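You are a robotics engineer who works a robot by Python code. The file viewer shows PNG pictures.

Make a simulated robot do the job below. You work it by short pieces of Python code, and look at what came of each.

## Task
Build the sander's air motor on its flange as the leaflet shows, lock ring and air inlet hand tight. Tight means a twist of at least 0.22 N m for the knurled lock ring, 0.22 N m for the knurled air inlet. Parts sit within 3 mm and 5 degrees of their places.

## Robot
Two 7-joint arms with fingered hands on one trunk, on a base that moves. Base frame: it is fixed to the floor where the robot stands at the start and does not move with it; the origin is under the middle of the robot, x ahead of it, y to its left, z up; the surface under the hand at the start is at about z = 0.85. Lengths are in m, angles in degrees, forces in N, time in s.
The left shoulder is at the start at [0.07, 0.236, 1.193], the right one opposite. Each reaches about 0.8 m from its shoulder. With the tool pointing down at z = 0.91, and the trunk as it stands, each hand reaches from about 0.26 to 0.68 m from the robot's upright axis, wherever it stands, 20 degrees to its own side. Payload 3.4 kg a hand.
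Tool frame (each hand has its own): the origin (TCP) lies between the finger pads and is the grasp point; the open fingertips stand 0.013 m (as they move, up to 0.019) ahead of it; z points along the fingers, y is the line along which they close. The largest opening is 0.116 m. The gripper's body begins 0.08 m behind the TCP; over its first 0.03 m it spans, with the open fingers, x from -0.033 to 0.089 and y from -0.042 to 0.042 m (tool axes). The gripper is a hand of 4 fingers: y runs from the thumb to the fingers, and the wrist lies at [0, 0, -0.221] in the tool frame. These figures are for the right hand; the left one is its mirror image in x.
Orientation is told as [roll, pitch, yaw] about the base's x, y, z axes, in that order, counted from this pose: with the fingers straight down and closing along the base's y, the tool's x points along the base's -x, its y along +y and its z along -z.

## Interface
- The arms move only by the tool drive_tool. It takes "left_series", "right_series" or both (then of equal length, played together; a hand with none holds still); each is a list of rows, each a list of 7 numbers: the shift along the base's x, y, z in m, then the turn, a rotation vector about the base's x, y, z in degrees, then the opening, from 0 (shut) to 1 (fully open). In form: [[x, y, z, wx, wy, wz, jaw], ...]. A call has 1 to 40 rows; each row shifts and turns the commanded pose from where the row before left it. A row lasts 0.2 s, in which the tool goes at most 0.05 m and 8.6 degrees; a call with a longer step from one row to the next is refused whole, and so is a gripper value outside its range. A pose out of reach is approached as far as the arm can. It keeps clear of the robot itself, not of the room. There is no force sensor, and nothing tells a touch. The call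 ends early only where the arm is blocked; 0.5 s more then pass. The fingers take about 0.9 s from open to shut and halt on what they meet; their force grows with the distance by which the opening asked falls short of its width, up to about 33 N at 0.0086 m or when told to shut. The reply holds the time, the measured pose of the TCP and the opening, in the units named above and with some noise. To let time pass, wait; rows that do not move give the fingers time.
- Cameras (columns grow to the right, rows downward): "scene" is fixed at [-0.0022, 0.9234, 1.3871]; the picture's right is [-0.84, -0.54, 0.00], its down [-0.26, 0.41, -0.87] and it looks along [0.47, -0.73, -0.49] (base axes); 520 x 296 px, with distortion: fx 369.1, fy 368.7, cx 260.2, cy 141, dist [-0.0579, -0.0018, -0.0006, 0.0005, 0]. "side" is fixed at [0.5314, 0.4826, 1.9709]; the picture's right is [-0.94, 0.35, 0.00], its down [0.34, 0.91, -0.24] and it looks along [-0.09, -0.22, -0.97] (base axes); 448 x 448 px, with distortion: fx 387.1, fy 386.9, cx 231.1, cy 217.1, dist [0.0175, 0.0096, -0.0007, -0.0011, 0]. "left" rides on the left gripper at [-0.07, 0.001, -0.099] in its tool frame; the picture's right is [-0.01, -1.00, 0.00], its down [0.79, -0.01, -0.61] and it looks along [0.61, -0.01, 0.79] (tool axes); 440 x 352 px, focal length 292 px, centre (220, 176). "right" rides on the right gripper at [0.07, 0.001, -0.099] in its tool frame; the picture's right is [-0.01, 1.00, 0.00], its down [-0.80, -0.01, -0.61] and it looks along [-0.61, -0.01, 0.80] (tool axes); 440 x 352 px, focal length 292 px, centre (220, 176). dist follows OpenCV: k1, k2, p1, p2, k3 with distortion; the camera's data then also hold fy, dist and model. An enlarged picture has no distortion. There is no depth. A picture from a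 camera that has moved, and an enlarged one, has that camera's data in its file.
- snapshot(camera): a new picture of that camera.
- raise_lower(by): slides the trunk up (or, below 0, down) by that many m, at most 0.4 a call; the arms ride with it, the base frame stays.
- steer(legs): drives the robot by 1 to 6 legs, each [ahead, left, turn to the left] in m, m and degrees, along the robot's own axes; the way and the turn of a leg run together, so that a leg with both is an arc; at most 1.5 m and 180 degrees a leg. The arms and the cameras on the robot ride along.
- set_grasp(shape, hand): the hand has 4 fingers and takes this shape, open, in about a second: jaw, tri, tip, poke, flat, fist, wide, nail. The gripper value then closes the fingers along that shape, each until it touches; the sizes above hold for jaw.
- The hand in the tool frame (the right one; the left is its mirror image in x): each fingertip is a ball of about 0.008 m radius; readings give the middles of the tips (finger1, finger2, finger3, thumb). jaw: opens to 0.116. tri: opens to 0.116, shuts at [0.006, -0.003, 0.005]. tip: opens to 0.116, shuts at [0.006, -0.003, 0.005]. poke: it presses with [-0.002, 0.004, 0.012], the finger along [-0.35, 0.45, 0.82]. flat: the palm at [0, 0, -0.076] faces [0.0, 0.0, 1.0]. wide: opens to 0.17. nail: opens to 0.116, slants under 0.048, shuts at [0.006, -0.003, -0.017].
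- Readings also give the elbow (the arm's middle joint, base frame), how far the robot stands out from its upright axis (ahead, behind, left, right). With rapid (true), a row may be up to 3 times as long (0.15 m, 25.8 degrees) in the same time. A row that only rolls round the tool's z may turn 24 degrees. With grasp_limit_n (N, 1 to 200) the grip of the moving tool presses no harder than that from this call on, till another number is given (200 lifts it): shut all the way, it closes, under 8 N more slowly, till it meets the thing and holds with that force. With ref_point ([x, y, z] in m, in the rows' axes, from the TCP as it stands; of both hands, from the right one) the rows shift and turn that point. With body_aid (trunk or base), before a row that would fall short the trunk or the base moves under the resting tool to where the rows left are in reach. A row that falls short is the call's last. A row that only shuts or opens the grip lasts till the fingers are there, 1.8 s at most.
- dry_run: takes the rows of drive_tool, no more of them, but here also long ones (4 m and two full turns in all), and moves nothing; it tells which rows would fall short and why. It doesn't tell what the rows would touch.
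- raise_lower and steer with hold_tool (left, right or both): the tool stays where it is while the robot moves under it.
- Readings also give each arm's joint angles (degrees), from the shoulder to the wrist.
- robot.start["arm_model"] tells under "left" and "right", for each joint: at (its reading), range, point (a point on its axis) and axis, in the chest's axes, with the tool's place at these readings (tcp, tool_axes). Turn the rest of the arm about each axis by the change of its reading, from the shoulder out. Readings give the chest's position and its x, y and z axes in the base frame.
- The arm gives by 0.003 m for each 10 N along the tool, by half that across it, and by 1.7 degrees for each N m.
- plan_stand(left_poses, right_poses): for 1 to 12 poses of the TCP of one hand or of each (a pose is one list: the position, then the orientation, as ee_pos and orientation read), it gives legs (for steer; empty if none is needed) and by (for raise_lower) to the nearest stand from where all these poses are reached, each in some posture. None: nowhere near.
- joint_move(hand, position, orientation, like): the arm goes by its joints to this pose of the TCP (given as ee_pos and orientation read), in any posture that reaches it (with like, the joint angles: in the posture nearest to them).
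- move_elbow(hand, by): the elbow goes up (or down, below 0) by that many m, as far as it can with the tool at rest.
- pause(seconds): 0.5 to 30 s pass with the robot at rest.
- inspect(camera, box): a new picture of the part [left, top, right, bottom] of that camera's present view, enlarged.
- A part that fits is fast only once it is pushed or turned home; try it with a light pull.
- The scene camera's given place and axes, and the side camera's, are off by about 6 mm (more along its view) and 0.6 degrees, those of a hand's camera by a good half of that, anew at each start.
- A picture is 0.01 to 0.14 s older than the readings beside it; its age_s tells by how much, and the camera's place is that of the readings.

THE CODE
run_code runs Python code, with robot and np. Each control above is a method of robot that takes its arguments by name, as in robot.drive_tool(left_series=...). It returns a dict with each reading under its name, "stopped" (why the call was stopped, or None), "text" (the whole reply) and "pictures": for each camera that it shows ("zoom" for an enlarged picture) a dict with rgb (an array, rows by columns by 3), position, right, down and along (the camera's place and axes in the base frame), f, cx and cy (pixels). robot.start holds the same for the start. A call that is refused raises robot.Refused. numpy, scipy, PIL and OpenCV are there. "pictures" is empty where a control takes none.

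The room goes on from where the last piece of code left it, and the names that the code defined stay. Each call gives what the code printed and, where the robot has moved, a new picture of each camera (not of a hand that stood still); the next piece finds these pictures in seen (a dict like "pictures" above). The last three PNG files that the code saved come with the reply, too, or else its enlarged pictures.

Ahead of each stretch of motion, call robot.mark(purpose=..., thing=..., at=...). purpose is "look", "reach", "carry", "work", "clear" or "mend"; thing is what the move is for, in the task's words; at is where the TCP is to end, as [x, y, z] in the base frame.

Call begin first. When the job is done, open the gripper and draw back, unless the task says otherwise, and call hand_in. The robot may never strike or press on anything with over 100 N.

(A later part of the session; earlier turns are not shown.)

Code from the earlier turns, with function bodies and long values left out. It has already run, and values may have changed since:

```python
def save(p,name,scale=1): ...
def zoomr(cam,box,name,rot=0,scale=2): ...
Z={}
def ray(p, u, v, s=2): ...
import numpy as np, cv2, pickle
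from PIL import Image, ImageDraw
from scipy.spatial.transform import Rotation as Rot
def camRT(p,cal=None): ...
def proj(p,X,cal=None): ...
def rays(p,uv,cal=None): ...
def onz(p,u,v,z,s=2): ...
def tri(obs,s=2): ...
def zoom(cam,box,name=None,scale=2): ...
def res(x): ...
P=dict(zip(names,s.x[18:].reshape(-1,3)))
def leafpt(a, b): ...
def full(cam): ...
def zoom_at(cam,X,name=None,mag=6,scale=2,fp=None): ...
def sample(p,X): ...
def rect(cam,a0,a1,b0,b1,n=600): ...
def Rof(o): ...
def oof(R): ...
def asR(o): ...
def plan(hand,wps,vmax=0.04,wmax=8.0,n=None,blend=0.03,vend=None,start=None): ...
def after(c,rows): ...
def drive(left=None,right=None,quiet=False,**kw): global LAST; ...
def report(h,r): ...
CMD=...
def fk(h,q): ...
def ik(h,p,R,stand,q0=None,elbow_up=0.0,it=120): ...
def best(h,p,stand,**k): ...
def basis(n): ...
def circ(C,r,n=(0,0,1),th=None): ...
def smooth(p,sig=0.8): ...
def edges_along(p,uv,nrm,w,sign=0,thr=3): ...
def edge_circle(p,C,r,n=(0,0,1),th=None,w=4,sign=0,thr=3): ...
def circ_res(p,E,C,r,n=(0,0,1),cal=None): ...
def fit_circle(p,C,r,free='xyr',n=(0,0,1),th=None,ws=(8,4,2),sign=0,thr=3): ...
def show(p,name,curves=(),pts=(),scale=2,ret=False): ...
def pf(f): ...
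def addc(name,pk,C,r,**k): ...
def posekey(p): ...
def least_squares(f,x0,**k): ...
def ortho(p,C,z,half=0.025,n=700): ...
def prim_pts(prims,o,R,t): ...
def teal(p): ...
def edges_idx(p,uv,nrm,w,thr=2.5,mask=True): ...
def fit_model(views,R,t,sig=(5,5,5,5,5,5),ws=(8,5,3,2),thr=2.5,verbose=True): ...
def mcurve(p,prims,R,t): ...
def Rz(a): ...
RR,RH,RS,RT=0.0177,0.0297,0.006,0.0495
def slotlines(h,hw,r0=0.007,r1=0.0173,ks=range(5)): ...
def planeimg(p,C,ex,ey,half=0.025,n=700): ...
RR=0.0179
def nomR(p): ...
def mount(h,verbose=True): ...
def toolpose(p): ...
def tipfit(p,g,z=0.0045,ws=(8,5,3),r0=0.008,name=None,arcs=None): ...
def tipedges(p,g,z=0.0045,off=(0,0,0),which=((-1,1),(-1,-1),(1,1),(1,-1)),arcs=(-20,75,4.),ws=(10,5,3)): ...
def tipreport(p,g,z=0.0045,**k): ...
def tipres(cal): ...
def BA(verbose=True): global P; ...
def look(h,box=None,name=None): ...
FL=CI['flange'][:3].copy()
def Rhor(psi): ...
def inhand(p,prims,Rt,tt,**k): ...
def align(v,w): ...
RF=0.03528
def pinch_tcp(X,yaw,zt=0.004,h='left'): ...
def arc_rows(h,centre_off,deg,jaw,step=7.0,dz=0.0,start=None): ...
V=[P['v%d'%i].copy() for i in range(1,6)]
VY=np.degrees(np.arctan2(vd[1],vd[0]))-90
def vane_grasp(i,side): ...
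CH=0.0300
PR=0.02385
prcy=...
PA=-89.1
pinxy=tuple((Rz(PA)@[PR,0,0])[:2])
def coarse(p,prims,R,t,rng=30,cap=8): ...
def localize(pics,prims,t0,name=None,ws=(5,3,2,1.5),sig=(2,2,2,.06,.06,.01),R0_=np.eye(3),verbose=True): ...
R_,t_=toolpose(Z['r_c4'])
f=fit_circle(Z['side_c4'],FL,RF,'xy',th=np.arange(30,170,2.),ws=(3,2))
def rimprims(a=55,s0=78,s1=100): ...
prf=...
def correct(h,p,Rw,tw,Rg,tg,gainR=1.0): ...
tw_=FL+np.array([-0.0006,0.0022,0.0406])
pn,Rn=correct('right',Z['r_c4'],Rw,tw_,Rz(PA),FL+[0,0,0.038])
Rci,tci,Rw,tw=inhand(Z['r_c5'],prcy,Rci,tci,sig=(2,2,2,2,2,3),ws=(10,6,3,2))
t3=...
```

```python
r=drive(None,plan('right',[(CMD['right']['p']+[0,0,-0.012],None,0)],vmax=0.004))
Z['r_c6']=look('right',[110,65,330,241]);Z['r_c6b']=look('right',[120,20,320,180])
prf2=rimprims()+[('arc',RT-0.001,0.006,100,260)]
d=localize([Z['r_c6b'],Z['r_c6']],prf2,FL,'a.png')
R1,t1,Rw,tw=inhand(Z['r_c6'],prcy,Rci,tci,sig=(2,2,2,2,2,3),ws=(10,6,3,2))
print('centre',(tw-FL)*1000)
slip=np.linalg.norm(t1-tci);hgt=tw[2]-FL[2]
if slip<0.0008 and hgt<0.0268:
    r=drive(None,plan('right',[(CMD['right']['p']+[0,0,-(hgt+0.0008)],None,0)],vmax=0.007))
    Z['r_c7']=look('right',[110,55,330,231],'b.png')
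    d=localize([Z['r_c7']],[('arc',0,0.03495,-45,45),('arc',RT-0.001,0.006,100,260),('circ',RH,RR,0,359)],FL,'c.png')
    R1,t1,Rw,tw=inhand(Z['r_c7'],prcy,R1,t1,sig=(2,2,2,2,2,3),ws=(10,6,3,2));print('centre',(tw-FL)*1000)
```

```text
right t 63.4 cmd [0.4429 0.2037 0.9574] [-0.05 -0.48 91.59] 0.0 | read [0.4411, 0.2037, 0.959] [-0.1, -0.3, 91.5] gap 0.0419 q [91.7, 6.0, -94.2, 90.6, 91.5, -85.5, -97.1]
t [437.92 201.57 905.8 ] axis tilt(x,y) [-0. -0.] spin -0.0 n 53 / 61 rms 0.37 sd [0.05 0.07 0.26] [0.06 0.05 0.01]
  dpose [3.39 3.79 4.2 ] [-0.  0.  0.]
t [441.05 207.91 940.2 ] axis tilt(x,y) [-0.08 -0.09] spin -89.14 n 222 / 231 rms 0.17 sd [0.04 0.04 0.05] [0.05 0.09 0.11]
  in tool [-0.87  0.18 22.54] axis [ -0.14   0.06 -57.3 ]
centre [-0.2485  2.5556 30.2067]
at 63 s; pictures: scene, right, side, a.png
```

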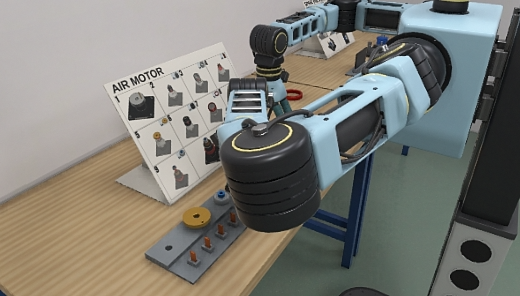

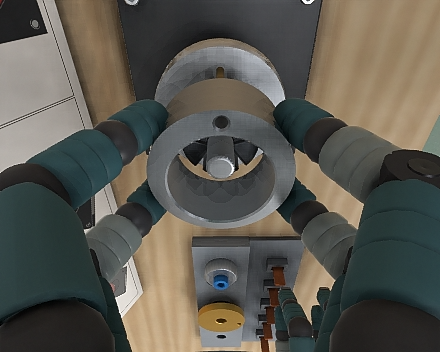

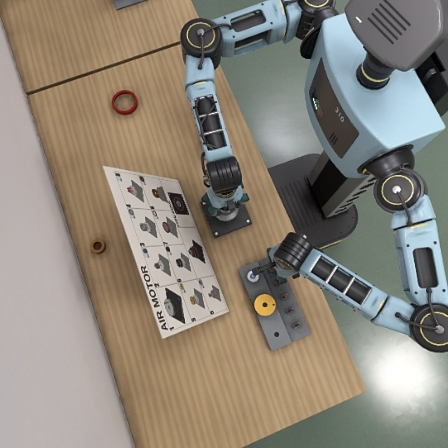

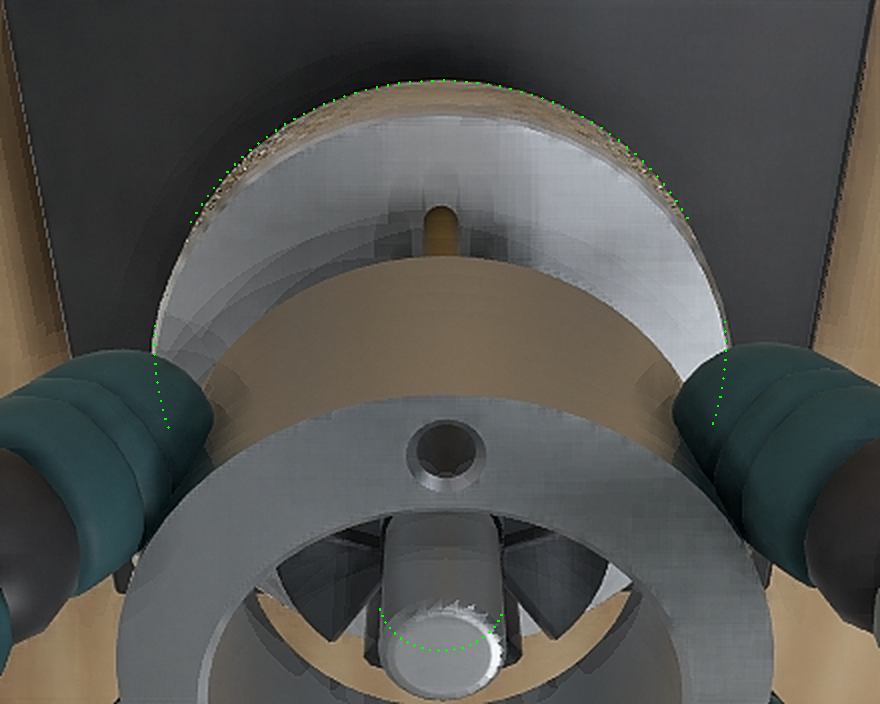

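```python
for k in('r_c4b','r_c5b'):
    f=fit_circle(Z[k],FL-[0,0,0.0125],0.03545,'z',th=np.arange(-130,-50,2.),ws=(5,3,2));print(pf(f),f['C'][2]-FL[2])
FB=f['C'][2]-FL[2]
def rimprims(a=55,s0=78,s1=100): return [('arc',0,0.03495,-a,a),('arc',FB,0.03545,-40,40),('arc',-0.0005,0.03545,s0,s1),('arc',-0.0005,0.03545,-s1,-s0)]
prf2=rimprims()+[('arc',RT-0.001,0.006,100,260),('arc',0,0.002,-70,70,pinxy)]
d=localize([Z['r_c6b'],Z['r_c6']],prf2,FL,'a.png')
R1,t1,Rw,tw=inhand(Z['r_c6'],prcy,Rci,tci,sig=(2,2,2,2,2,3),ws=(10,6,3,2))
print('centre',(tw-FL)*1000)
slip=np.linalg.norm(t1-tci);hgt=tw[2]-FL[2]
if slip<0.0008 and hgt<0.0268:
    r=drive(None,plan('right',[(CMD['right']['p']+[0,0,-(hgt+0.0008)],None,0)],vmax=0.007))
    Z['r_c7']=look('right',[105,45,335,229],'b.png')
    d=localize([Z['r_c7']],[('arc',0,0.03495,-45,45),('arc',FB,0.03545,-40,40),('arc',RT-0.001,0.006,100,260),('circ',RH,RR,0,359)],FL,'c.png')
    R1,t1,Rw,tw=inhand(Z['r_c7'],prcy,R1,t1,sig=(2,2,2,2,2,3),ws=(10,6,3,2));print('centre',(tw-FL)*1000)
```

```text
C [441.3  205.36 896.27] r 35.45 rms 0.25 N (33, 39) -0.013725464090601713
C [441.3  205.36 896.33] r 35.45 rms 0.25 N (35, 39) -0.01366308835185015
t [437.7  204.08 909.94] axis tilt(x,y) [ 0.   -0.01] spin -0.0 n 109 / 119 rms 0.32 sd [0.04 0.04 0.16] [0.06 0.06 0.01]
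  dpose [3.59 1.29 0.06] [-0.01 -0.    0.  ]
t [441.27 205.4  936.05] axis tilt(x,y) [-0.08 -0.09] spin -89.14 n 222 / 231 rms 0.17 sd [0.04 0.04 0.05] [0.05 0.09 0.11]
  in tool [-0.87  0.18 22.54] axis [ -0.14   0.06 -57.3 ]
centre [-0.0324  0.0415 26.0618]
right t 65.2 cmd [0.4429 0.2037 0.9305] [-0.05 -0.48 91.59] 0.0 | read [0.4417, 0.2044, 0.9327] [-0.1, -0.3, 91.5] gap 0.0419 q [89.0, 5.7, -96.2, 89.9, 89.0, -83.3, -97.4]
t [438.73 204.1  910.22] axis tilt(x,y) [-0.   -0.03] spin -0.0 n 141 / 177 rms 0.38 sd [0.04 0.04 0.09] [0.05 0.05 0.01]
  dpose [ 2.58  1.32 -0.19] [-0.03  0.   -0.  ]
t [441.28 205.13 910.28] axis tilt(x,y) [-0.03  0.05] spin -89.09 n 231 / 239 rms 0.19 sd [0.05 0.05 0.05] [0.05 0.09 0.1 ]
  in tool [-0.83  0.22 22.31] axis [ -0.4    0.   -57.29]
centre [-0.0191 -0.2294  0.2921]
at 65 s; pictures: scene, right, side, a.png, b.png, c.png
```

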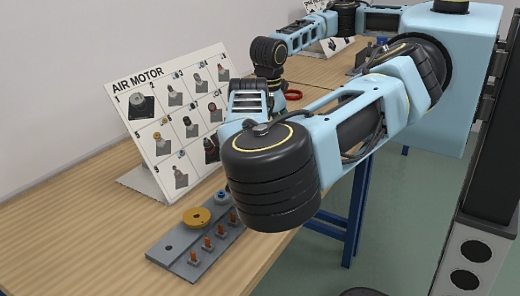

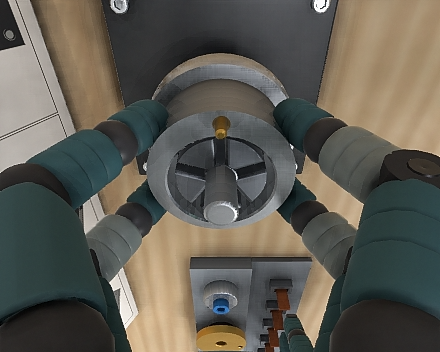

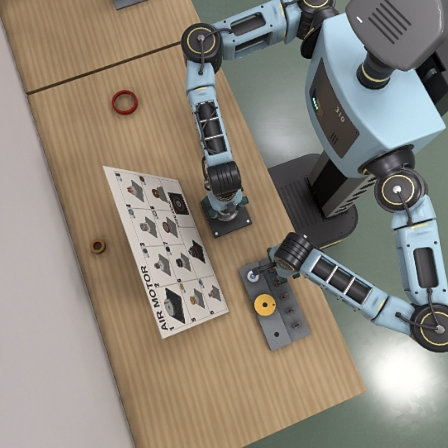

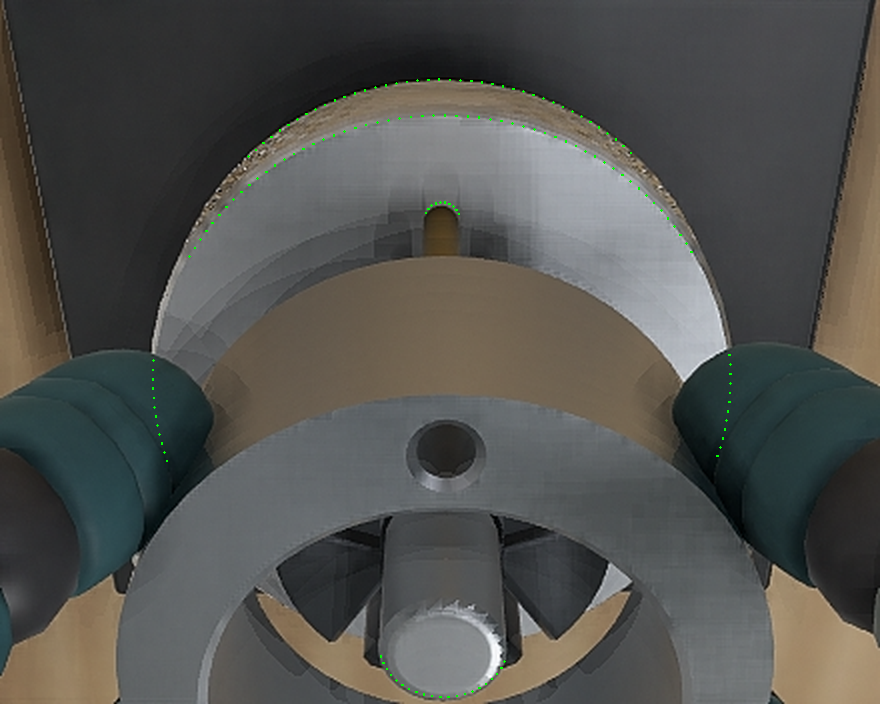

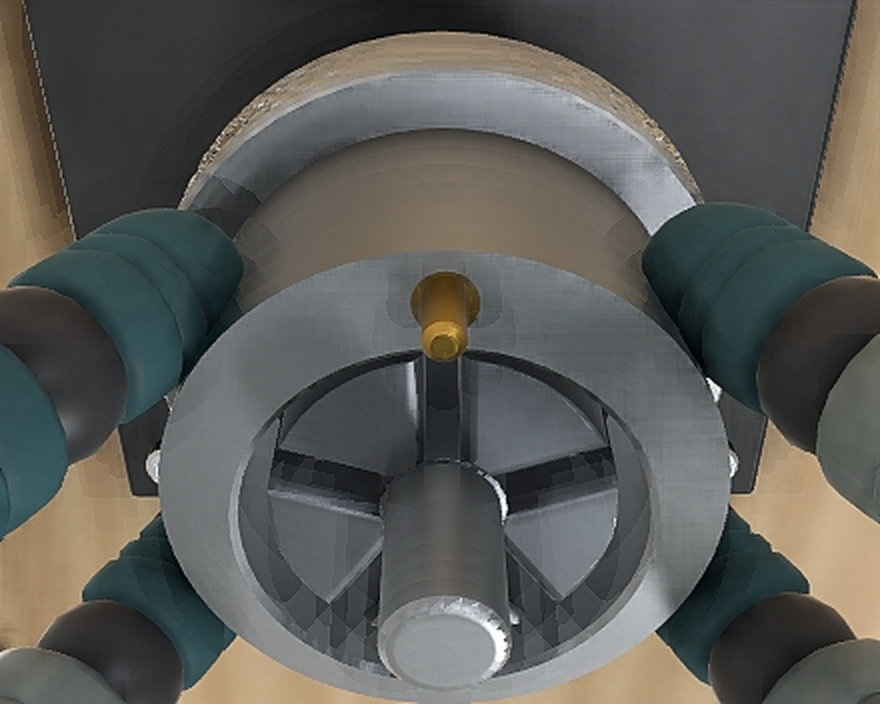

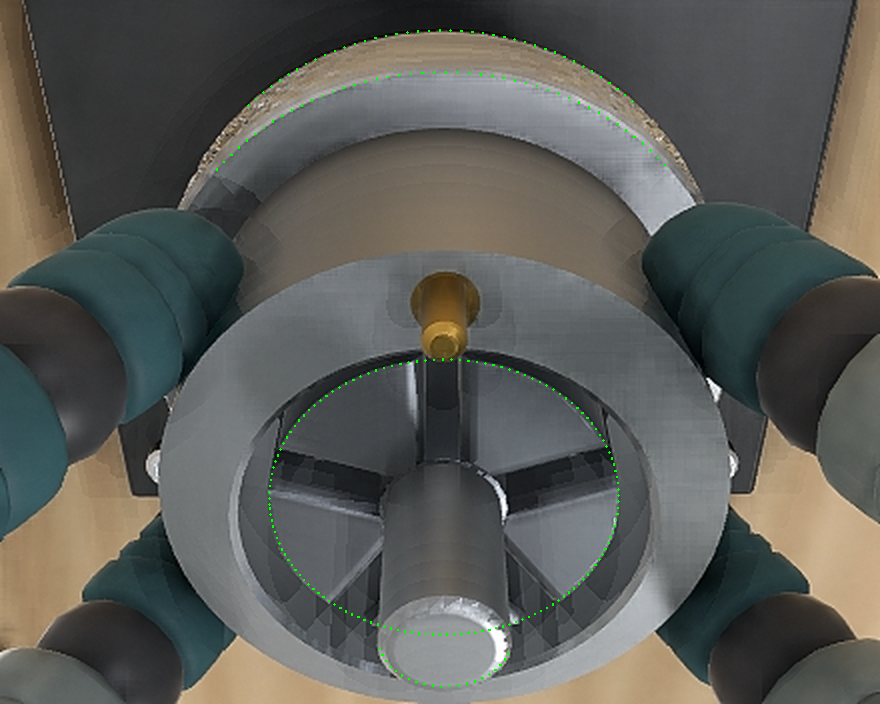

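```python
HO=P['houstop'].copy()
robot.mark(purpose='clear',thing='cylinder',at=[float(HO[0]),float(HO[1]),1.04])
p0=CMD['right']['p'].copy()
rr=[[0,0,0,0,0,0,0.62]];c=after(CMD['right'],rr)
rr+=plan('right',[(p0+[0,0,0.075],None,0.62),([HO[0]+0.001,HO[1],1.04],80,0.75)],start=c,vmax=0.035,blend=0.03)
t=robot.dry_run(right_series=rr)['text'];print(len(rr),t)
if t.startswith('every row'):
    r=drive(None,rr);print(r['right_elbow'])
    Z['r_w1']=zoom_at('right',FL+[0,0,0.03],'a.png')
    Z['side_f2']=zoom_at('side',FL+[0,0,0.03],'b.png')
    Z['l_v1']=look('left',[160,45,270,133],'c.png')
```

```text
12 every row is in reach
right fingertips at the last pose, as now bent (base frame): [[0.367, -0.049, 1.037], [0.372, -0.012, 1.037], [0.429, -0.022, 1.037], [0.421, -0.059, 1.037]]
right t 69.2 cmd [ 0.3992 -0.0348  1.04  ] [ 0.  0. 80.] 0.75 | read [0.3981, -0.0357, 1.0401] [0.0, 0.0, 79.9] gap 0.087 q [98.7, 57.5, -85.4, 128.4, 101.1, -96.4, -98.3]
[0.2727, -0.3125, 1.2256]
at 69 s; pictures: scene, right, side, a.png, b.png, c.png
```

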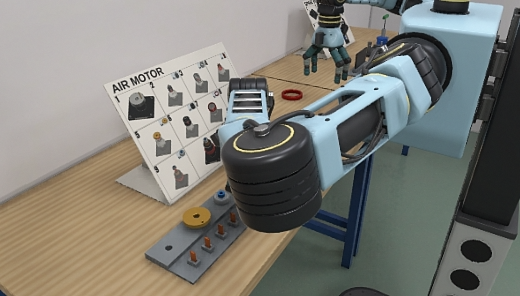

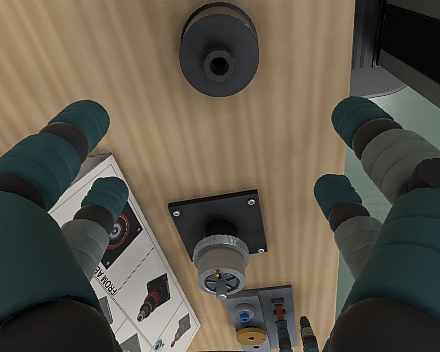

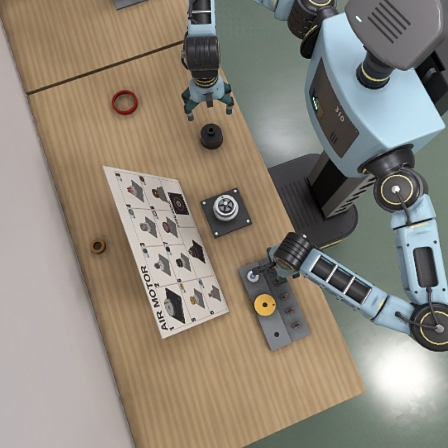

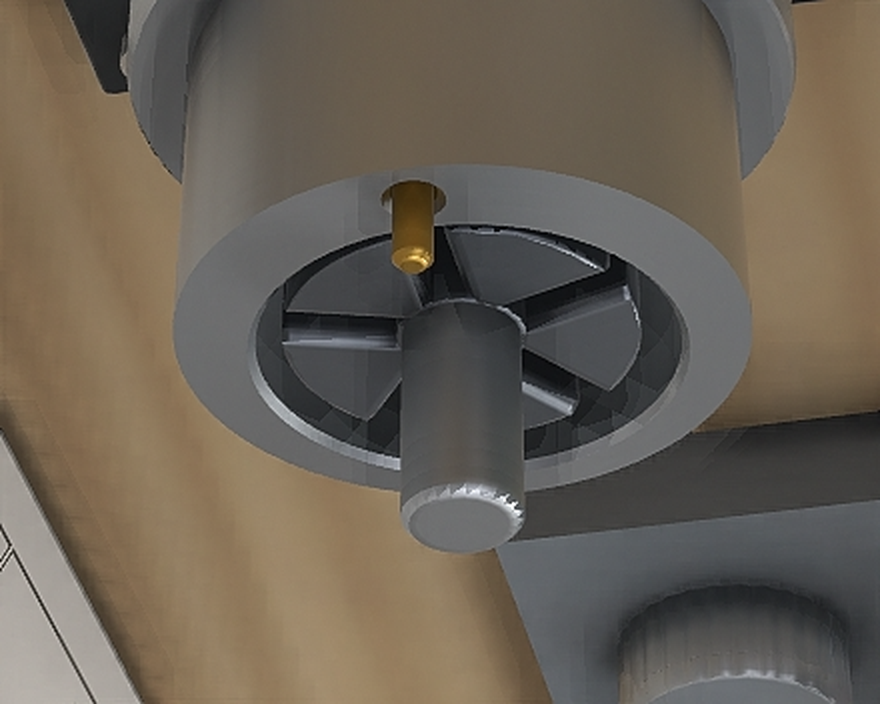

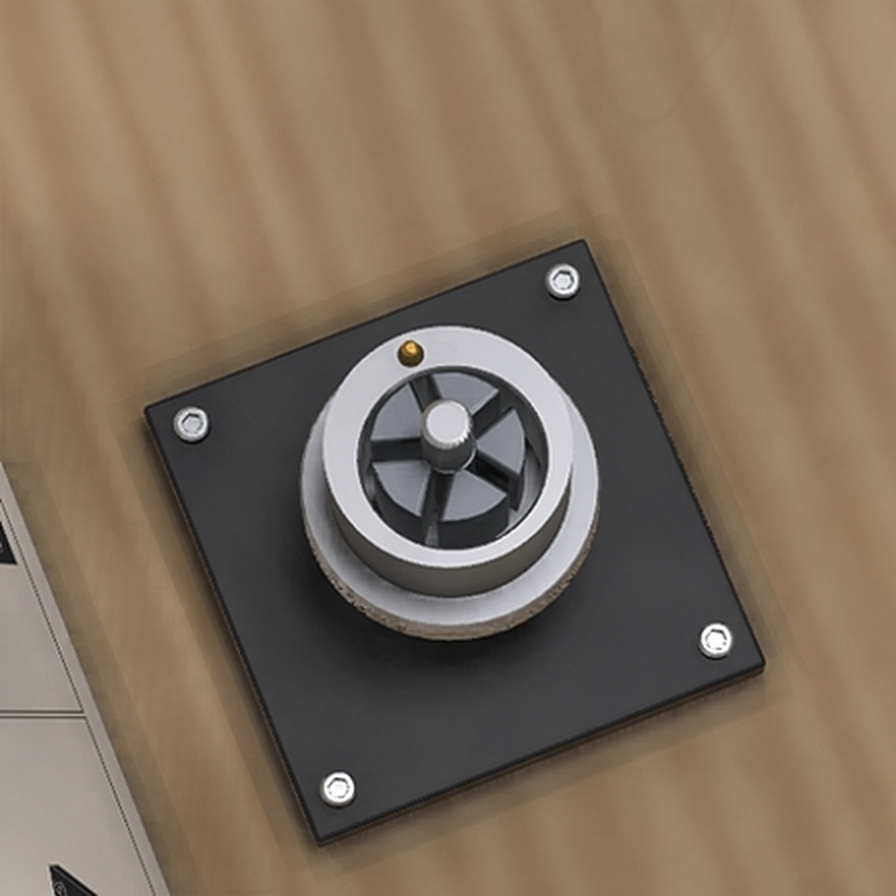

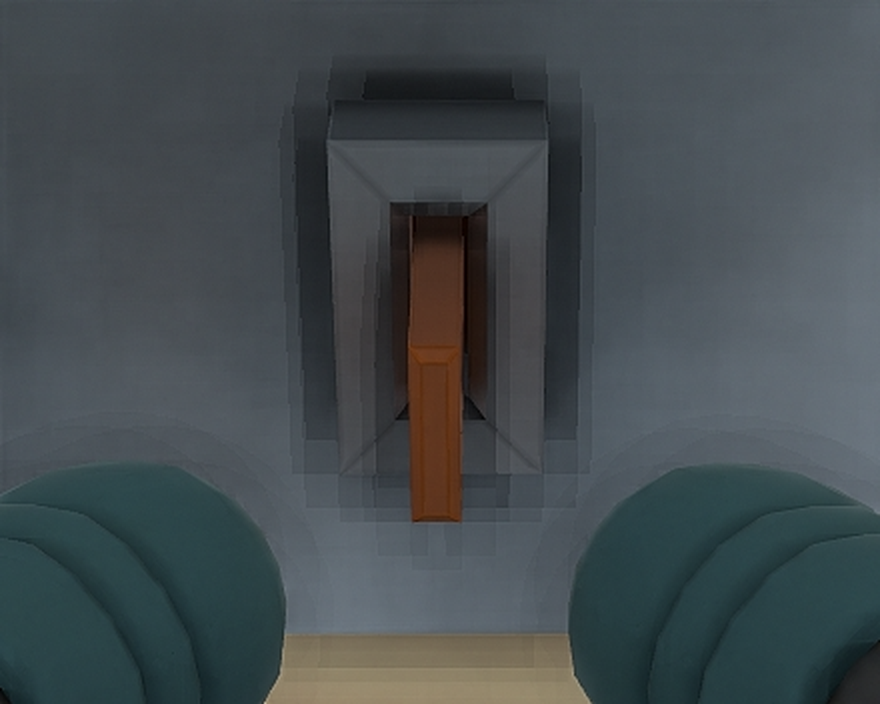

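```python
VW,VT,VH=0.0110,0.0028,0.0297
def vprims(p,R,t,top=True,hmax=0.018,hmin=0.001,bottom=True):
    om=R.T@(camRT(p)[1]-t);sx=np.sign(om[0]);sy=np.sign(om[1]);a,b=VW/2,VT/2;c=0.0007
    wide=abs(om[1])>0.012
    L=[('line',[sx*a,sy*b,hmin],[sx*a,sy*b,hmax]),('line',[sx*a,-sy*b,hmin],[sx*a,-sy*b,hmax])]
    if wide: L.append(('line',[-sx*a,sy*b,hmin],[-sx*a,sy*b,hmax]))
    if bottom:
        L.append(('line',[sx*a,-b,c],[sx*a,b,c]))
        if wide: L.append(('line',[-a,sy*b,c],[a,sy*b,c]))
    if top: L+=[('line',[-a,b,VH-c],[a,b,VH-c]),('line',[-a,-b,VH-c],[a,-b,VH-c]),('line',[-sx*a,-b,VH-c],[-sx*a,b,VH-c]),('line',[sx*a,-b,VH-c],[sx*a,b,VH-c])]
    return L
def orange(p):
    im=smooth(p,0.6);return (im[...,0]>1.55*im[...,1])&(im[...,0]>2.2*im[...,2])&(im[...,0]>45)
def find_vane(i,p,name=None):
    R=Rz(VY);t=V[i]-[0,0,VH];pr=vprims(p,R,t,hmin=0.016,hmax=0.028,bottom=False)
    t=coarse(p,pr,R,t,rng=30)
    R,t=fit_model([(p,pr)],R,t,sig=(1,1,.3,1,.3,2),ws=(3,2,1.5),thr=1.0)
    top=t+R@[0,0,VH];o=camRT(p)[1];top=o+(top-o)*(V[i][2]-o[2])/(top[2]-o[2])
    if name: show(p,name,[mcurve(p,pr,R,t)])
    R_,t_=toolpose(p);print('vane top in tool',(R_.T@(top-t_)*1000).round(2),'tool',t_,oof(R_).round(2));return R,top
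Rv,top=find_vane(0,Z['l_v1'],'a.png')
tipreport(look('left',[120,85,320,245]),0.0146,0.0042,arcs=(-10,75,4.))
```

```text
t [375.19 409.02 855.41] axis tilt(x,y) [-0.    0.08] spin 0.54 n 30 / 36 rms 0.18 sd [0.2  0.15 0.3 ] [0.31 0.3  0.38]
vane top in tool [-18.73  -0.04  26.16] tool [0.3565 0.4087 0.9112] [0.17 0.24 0.97]
[[-18.35, 15.48], [-18.31, -14.84], [18.33, 15.08], [18.24, -15.03]] mean [-0.02  0.17  4.2 ]
at 69 s; pictures: a.png
```

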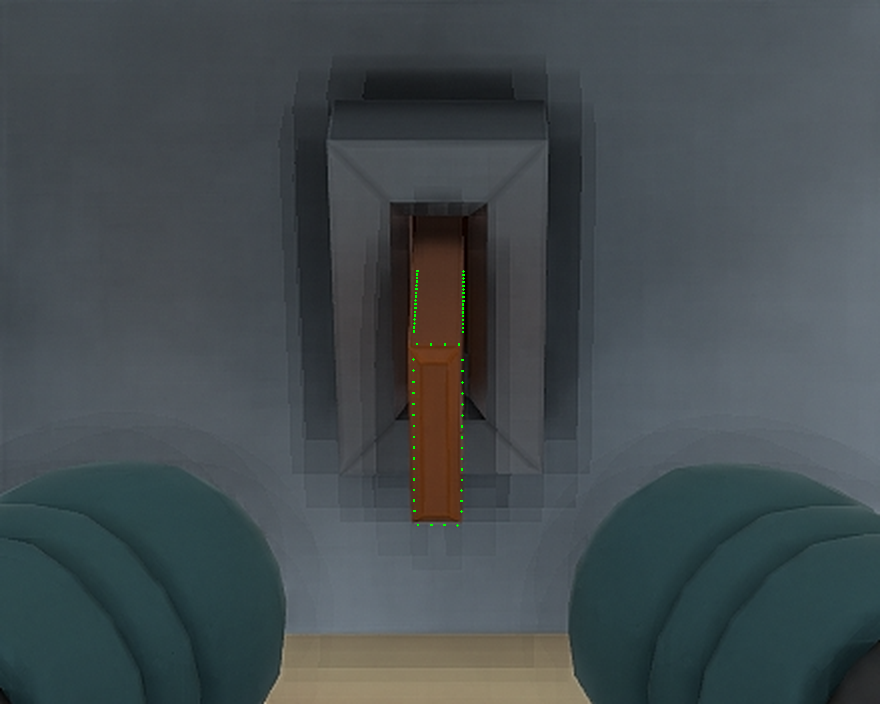

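```python
VW,VT=0.0107,0.003
def pick_vane(i,top,p,side):
    R_,t_=toolpose(p);want=np.array([-0.019+0.0015*side,0.0001,-0.001])
    dp=top-(t_+R_@want);print('shift',(dp*1000).round(1))
    robot.mark(purpose='reach',thing='vane',at=list(map(float,t_+dp)))
    rows=plan('left',[(CMD['left']['p']+dp,None,0.08)],vmax=0.012)+[[0,0,0,0,0,0,0.0]]
    r=drive(rows,grasp_limit_n=6);print(r['left_fingertips'])
    return r
r=pick_vane(0,top,Z['l_v1'],1)
Z['l_v1b']=look('left',[170,70,260,142],'a.png')
robot.mark(purpose='carry',thing='vane',at=[0.4413,0.212,0.957])
r=drive(plan('left',[(CMD['left']['p']+[0,0,0.025],None,0)],vmax=0.009));print(r['left_fingertips'])
Z['l_v1c']=look('left',[170,70,260,142],'b.png')
Z['r_v1c']=zoom_at('right',V[0]+[0,0,0.01],'c.png')
```

```text
shift [  1.1  -0.  -27.2]
left t 71.9 cmd [0.3608 0.4085 0.8845] [-0.    0.    1.15] 0.0 | read [0.3572, 0.4094, 0.8832] [0.2, 0.2, 1.1] gap 0.0028 q [51.2, 81.0, -70.1, 136.5, -107.6, 81.7, -33.1]
[[-0.0188, 0.007, 0.0027], [0.019, 0.0062, 0.0035], [0.0191, -0.0065, 0.004], [-0.018, -0.0084, 0.0032]]
left t 73.3 cmd [0.3608 0.4085 0.9095] [-0.    0.    1.15] 0.0 | read [0.3576, 0.4099, 0.9099] [0.2, 0.2, 1.1] gap 0.0022 q [53.6, 82.1, -67.3, 138.1, -103.2, 84.8, -33.3]
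[[-0.0188, 0.007, 0.0027], [0.0192, 0.0057, 0.0051], [0.0191, -0.0055, 0.0052], [-0.018, -0.0084, 0.0032]]
at 73 s; pictures: scene, left, side, a.png, b.png, c.png
```

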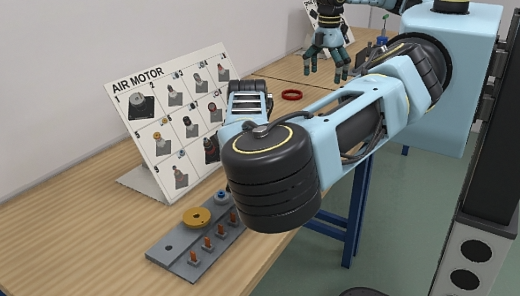

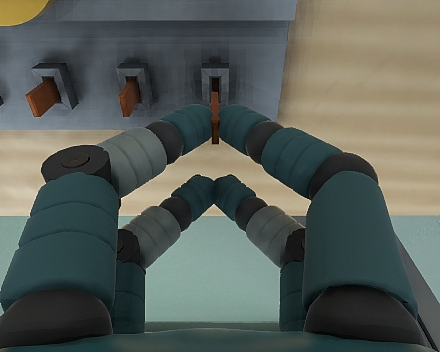

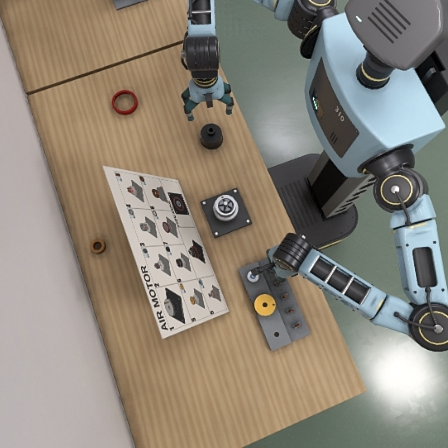

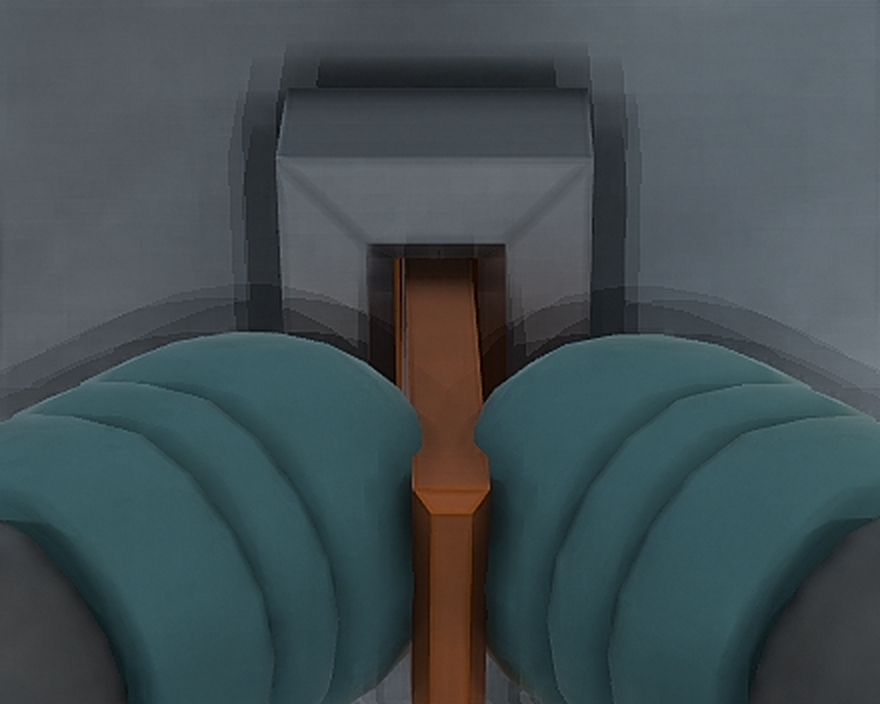

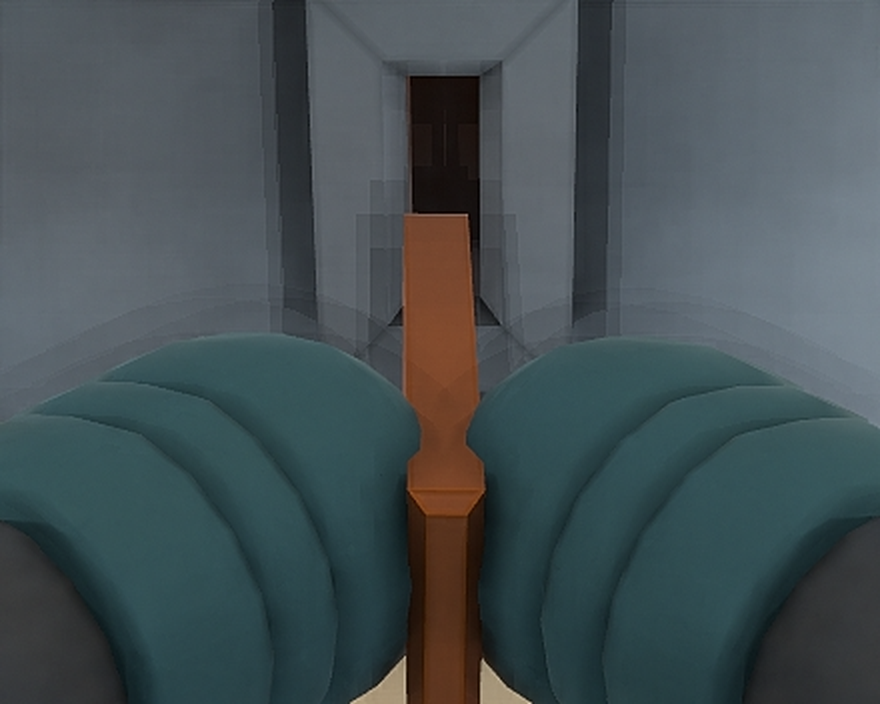

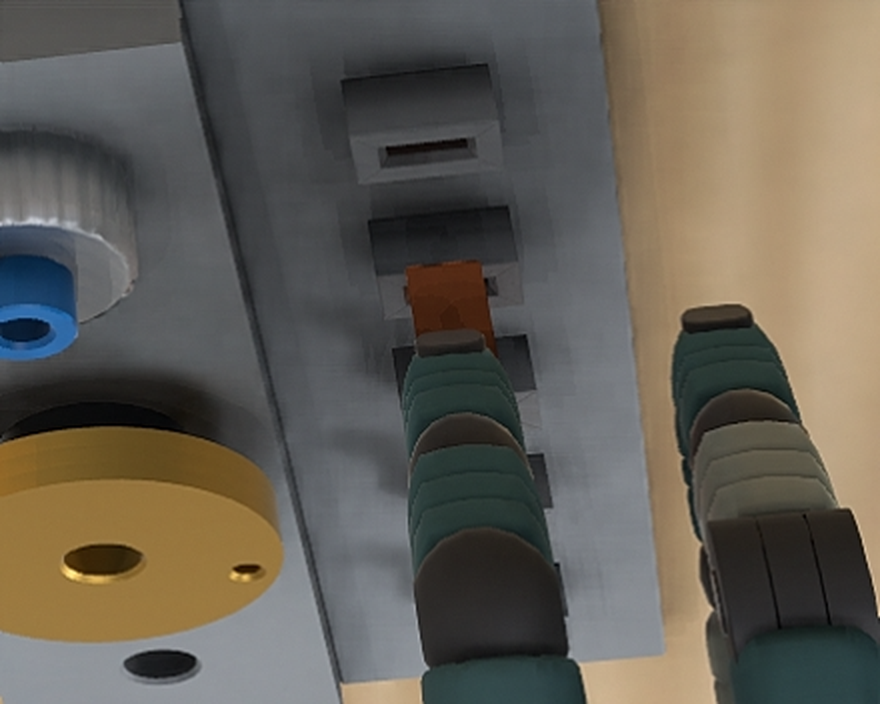

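```python
def nomask(p):
    p['teal']=np.zeros(p['rgb'].shape[:2],bool);return p
def vprims_hand():
    a,b,c=VW/2,VT/2,0.0008   # model x points to the camera
    return [('line',[a,b,0.001],[a,b,0.017]),('line',[a,-b,0.001],[a,-b,0.017]),('line',[a,-b,c],[a,b,c]),('line',[a,-b,VH-c],[a,b,VH-c]),('line',[-a,-b,VH-c],[-a,b,VH-c]),
            ('line',[-a,b,VH-c],[-a+0.002,b,VH-c]),('line',[-a,-b,VH-c],[-a+0.002,-b,VH-c]),('line',[a,b,VH-0.003],[a,b,VH-c]),('line',[a,-b,VH-0.003],[a,-b,VH-c])]
def vane_in_hand(p,side=None,init=None,name=None,sig=(1,1,.4,3,3,3)):
    nomask(p);R_,t_=toolpose(p)
    Rt,tt=init if init else (np.diag([-1.,1,-1]),np.array([-0.019+0.0015*side,0,-0.001+VH]))
    pr=vprims_hand();R,t=R_@Rt,t_+R_@tt
    if not init: t=coarse(p,pr,R,t,rng=12)
    R,t=fit_model([(p,pr)],R,t,sig=sig,ws=(6,4,2,1.5),thr=1.0)
    if name: show(p,name,[mcurve(p,pr,R,t)])
    Rt,tt=R_.T@R,R_.T@(t-t_);print('  vane bottom in tool',(tt*1000).round(2),'rot',np.degrees(Rot.from_matrix(Rt@np.diag([-1.,1,-1])).as_rotvec()).round(2));return Rt,tt
VBOX=[170,76,262,150]
Z['l_v1d']=look('left',VBOX)
Rvi,tvi=vane_in_hand(Z['l_v1d'],1,name='a.png')
localize([Z['r_w1']],[('circ',CH,0.029,0,359),('arc',RT-0.001,0.006,100,260),('arc',-0.0005,0.03545,60,100),('arc',-0.0005,0.03545,-100,-60)],FL,'b.png')
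Rro,tro=fit_model([(Z['r_w1'],[('circ',RH,RR,0,359)]+slotlines(RH,0.003,0.008,0.017,ks=[1,4])),(Z['side_f2'],[('circ',RH,RR,0,359)]+slotlines(RH,0.003,0.008,0.017))],Rz(-89.4),FL,sig=(.3,.3,.2,.1,.1,2),ws=(3,2,1.5))
Image.fromarray(ortho(Z['r_c7'],FL,FL[2]+RH,half=0.025,n=1000)).save('c.png')
```

```text
t [375.26 410.22 881.24] axis tilt(x,y) [-0.75 -1.61] spin -0.16 n 52 / 60 rms 0.17 sd [0.11 0.04 0.27] [0.09 0.14 0.24]
  vane bottom in tool [-17.07   0.15  28.  ] rot [-1.4  -0.96  1.2 ]
t [438.56 204.07 910.  ] axis tilt(x,y) [ 0.04 -0.04] spin 0.0 n 184 / 189 rms 0.21 sd [0.04 0.21 0.12] [0.04 0.04 0.01]
  dpose [2.56 1.43 0.14] [-0.04 -0.04  0.  ]
t [441.4  205.1  910.22] axis tilt(x,y) [-0.03 -0.08] spin -88.5 n 266 / 303 rms 0.36 sd [0.06 0.06 0.04] [0.09 0.09 0.2 ]
at 73 s; pictures: a.png, b.png, c.png
```

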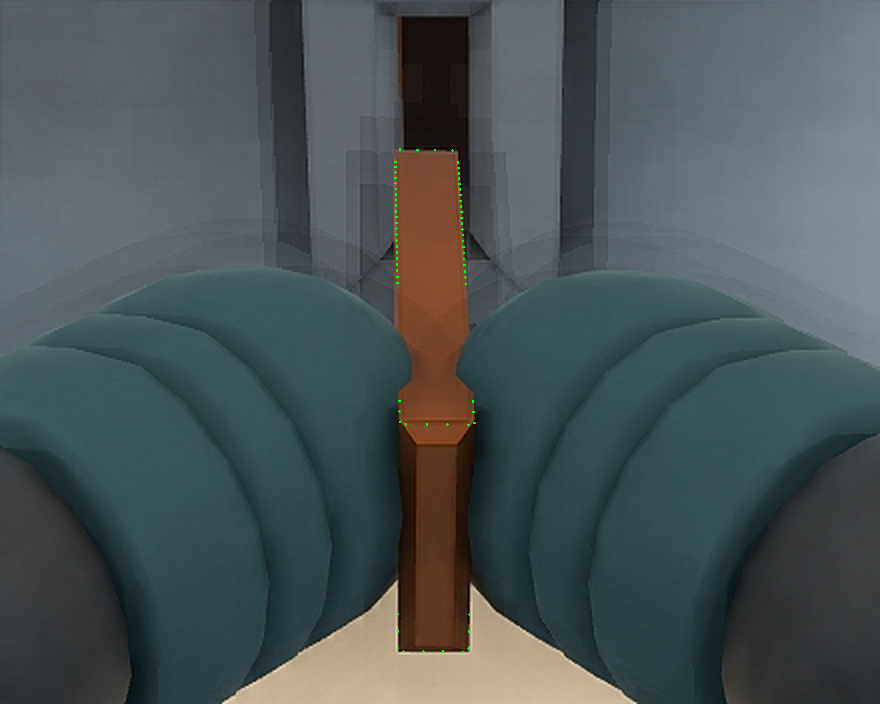

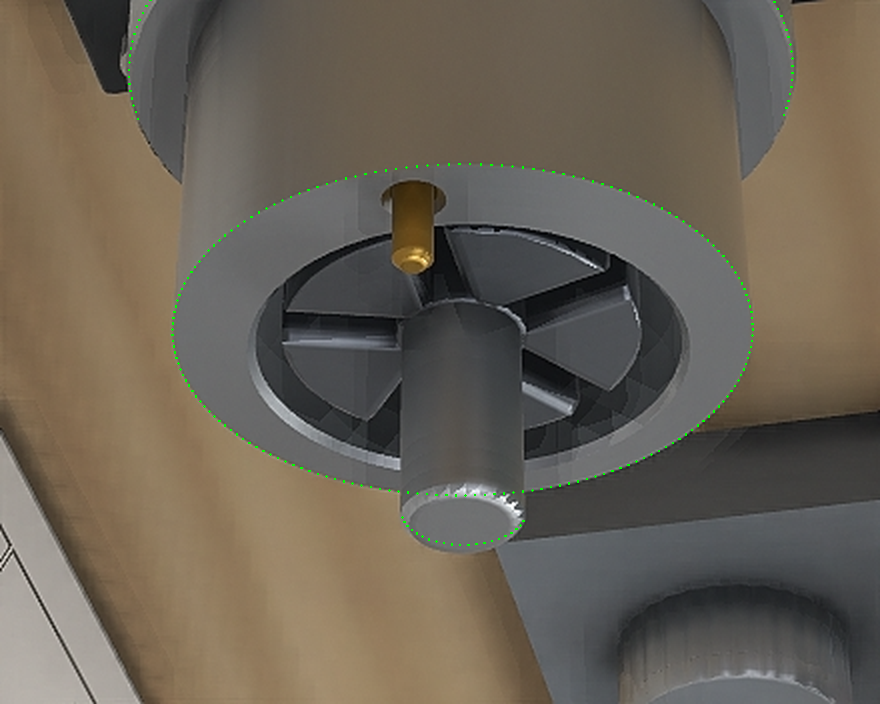

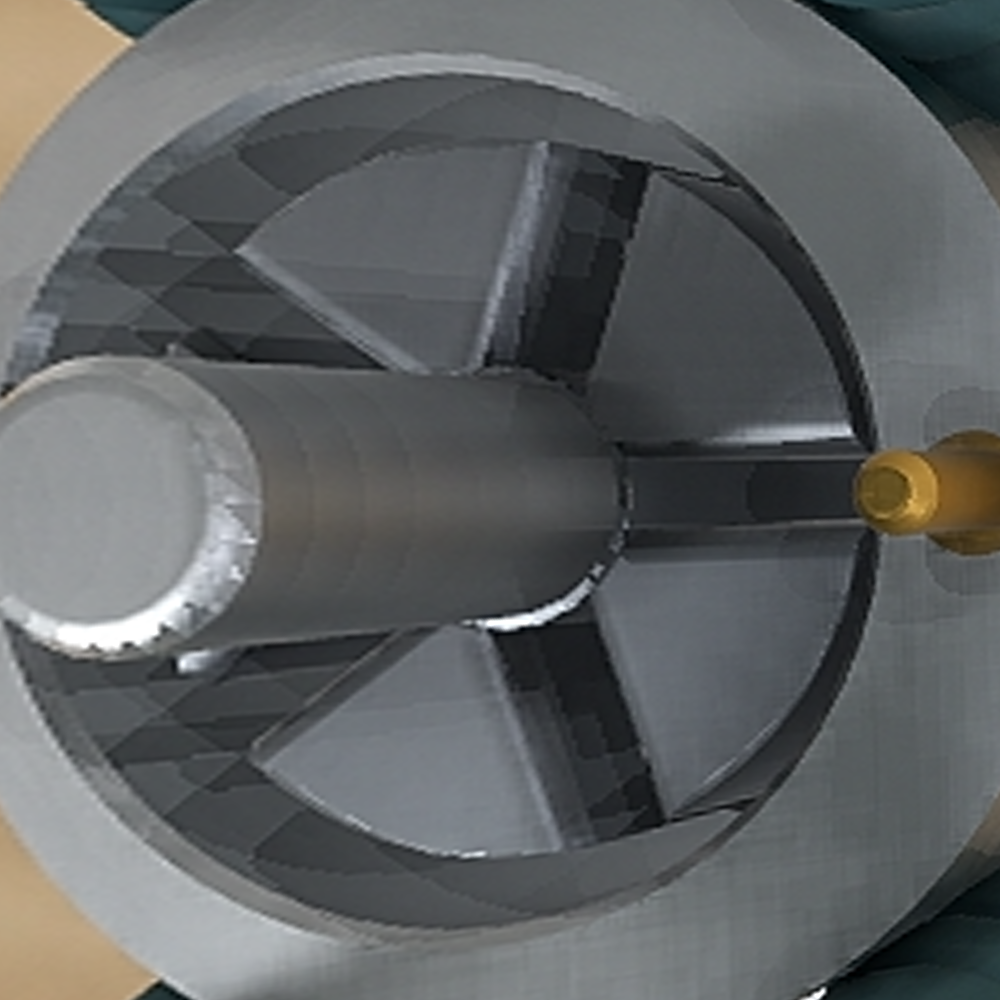

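```python
SL=-88.7;OFFL=np.array([0.0022,-0.0006,0.0])
def vane_goal(slot,side,rad,h):
    a=SL+72*slot;return Rz(a if side>0 else a+180),FL+Rz(a)@[rad,0,h]
def tool_for(Rg,tg,Rt,tt):
    R=Rg@Rt.T;return tg-R@tt,R
def carry_vane(slot,side,Rvi,tvi):
    Rg,tg=vane_goal(slot,side,0.0143,RH+0.005);H,R=tool_for(Rg,tg,Rvi,tvi);H=H+OFFL
    R=Rot.from_rotvec(np.radians([0,-0.2,0])).as_matrix()@R
    p0=CMD['left']['p'];v1=p0+0.35*(H-p0);v1[2]=0.99;R1=Rot.from_rotvec(0.35*Rot.from_matrix(R@CMD['left']['R'].T).as_rotvec()).as_matrix()@CMD['left']['R']
    rows=plan('left',[(v1,R1,0),([H[0],H[1],1.005],R,0),(H,R,0)],vmax=0.03,wmax=7.5,blend=0.012)
    t=robot.dry_run(left_series=rows)['text'].split('\n')[0];print(len(rows),t)
    if t.startswith('every row'): return drive(rows)
r=carry_vane(0,1,Rvi,tvi)
Z['l_v1e']=look('left',VBOX,'a.png');Z['l_v1f']=look('left',[135,5,295,133],'b.png');Z['r_v1f']=zoom_at('right',FL+[0,0,0.04],'c.png')
```

```text
15 every row is in reach
left t 76.8 cmd [0.4436 0.2071 0.973 ] [ -1.19   0.97 -87.5 ] 0.0 | read [0.4404, 0.2067, 0.9732] [-1.3, 0.9, -87.6] gap 0.0022 q [80.0, 31.2, -79.8, 110.3, -95.3, 98.8, -99.6]
at 77 s; pictures: scene, left, side, a.png, b.png, c.png
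```

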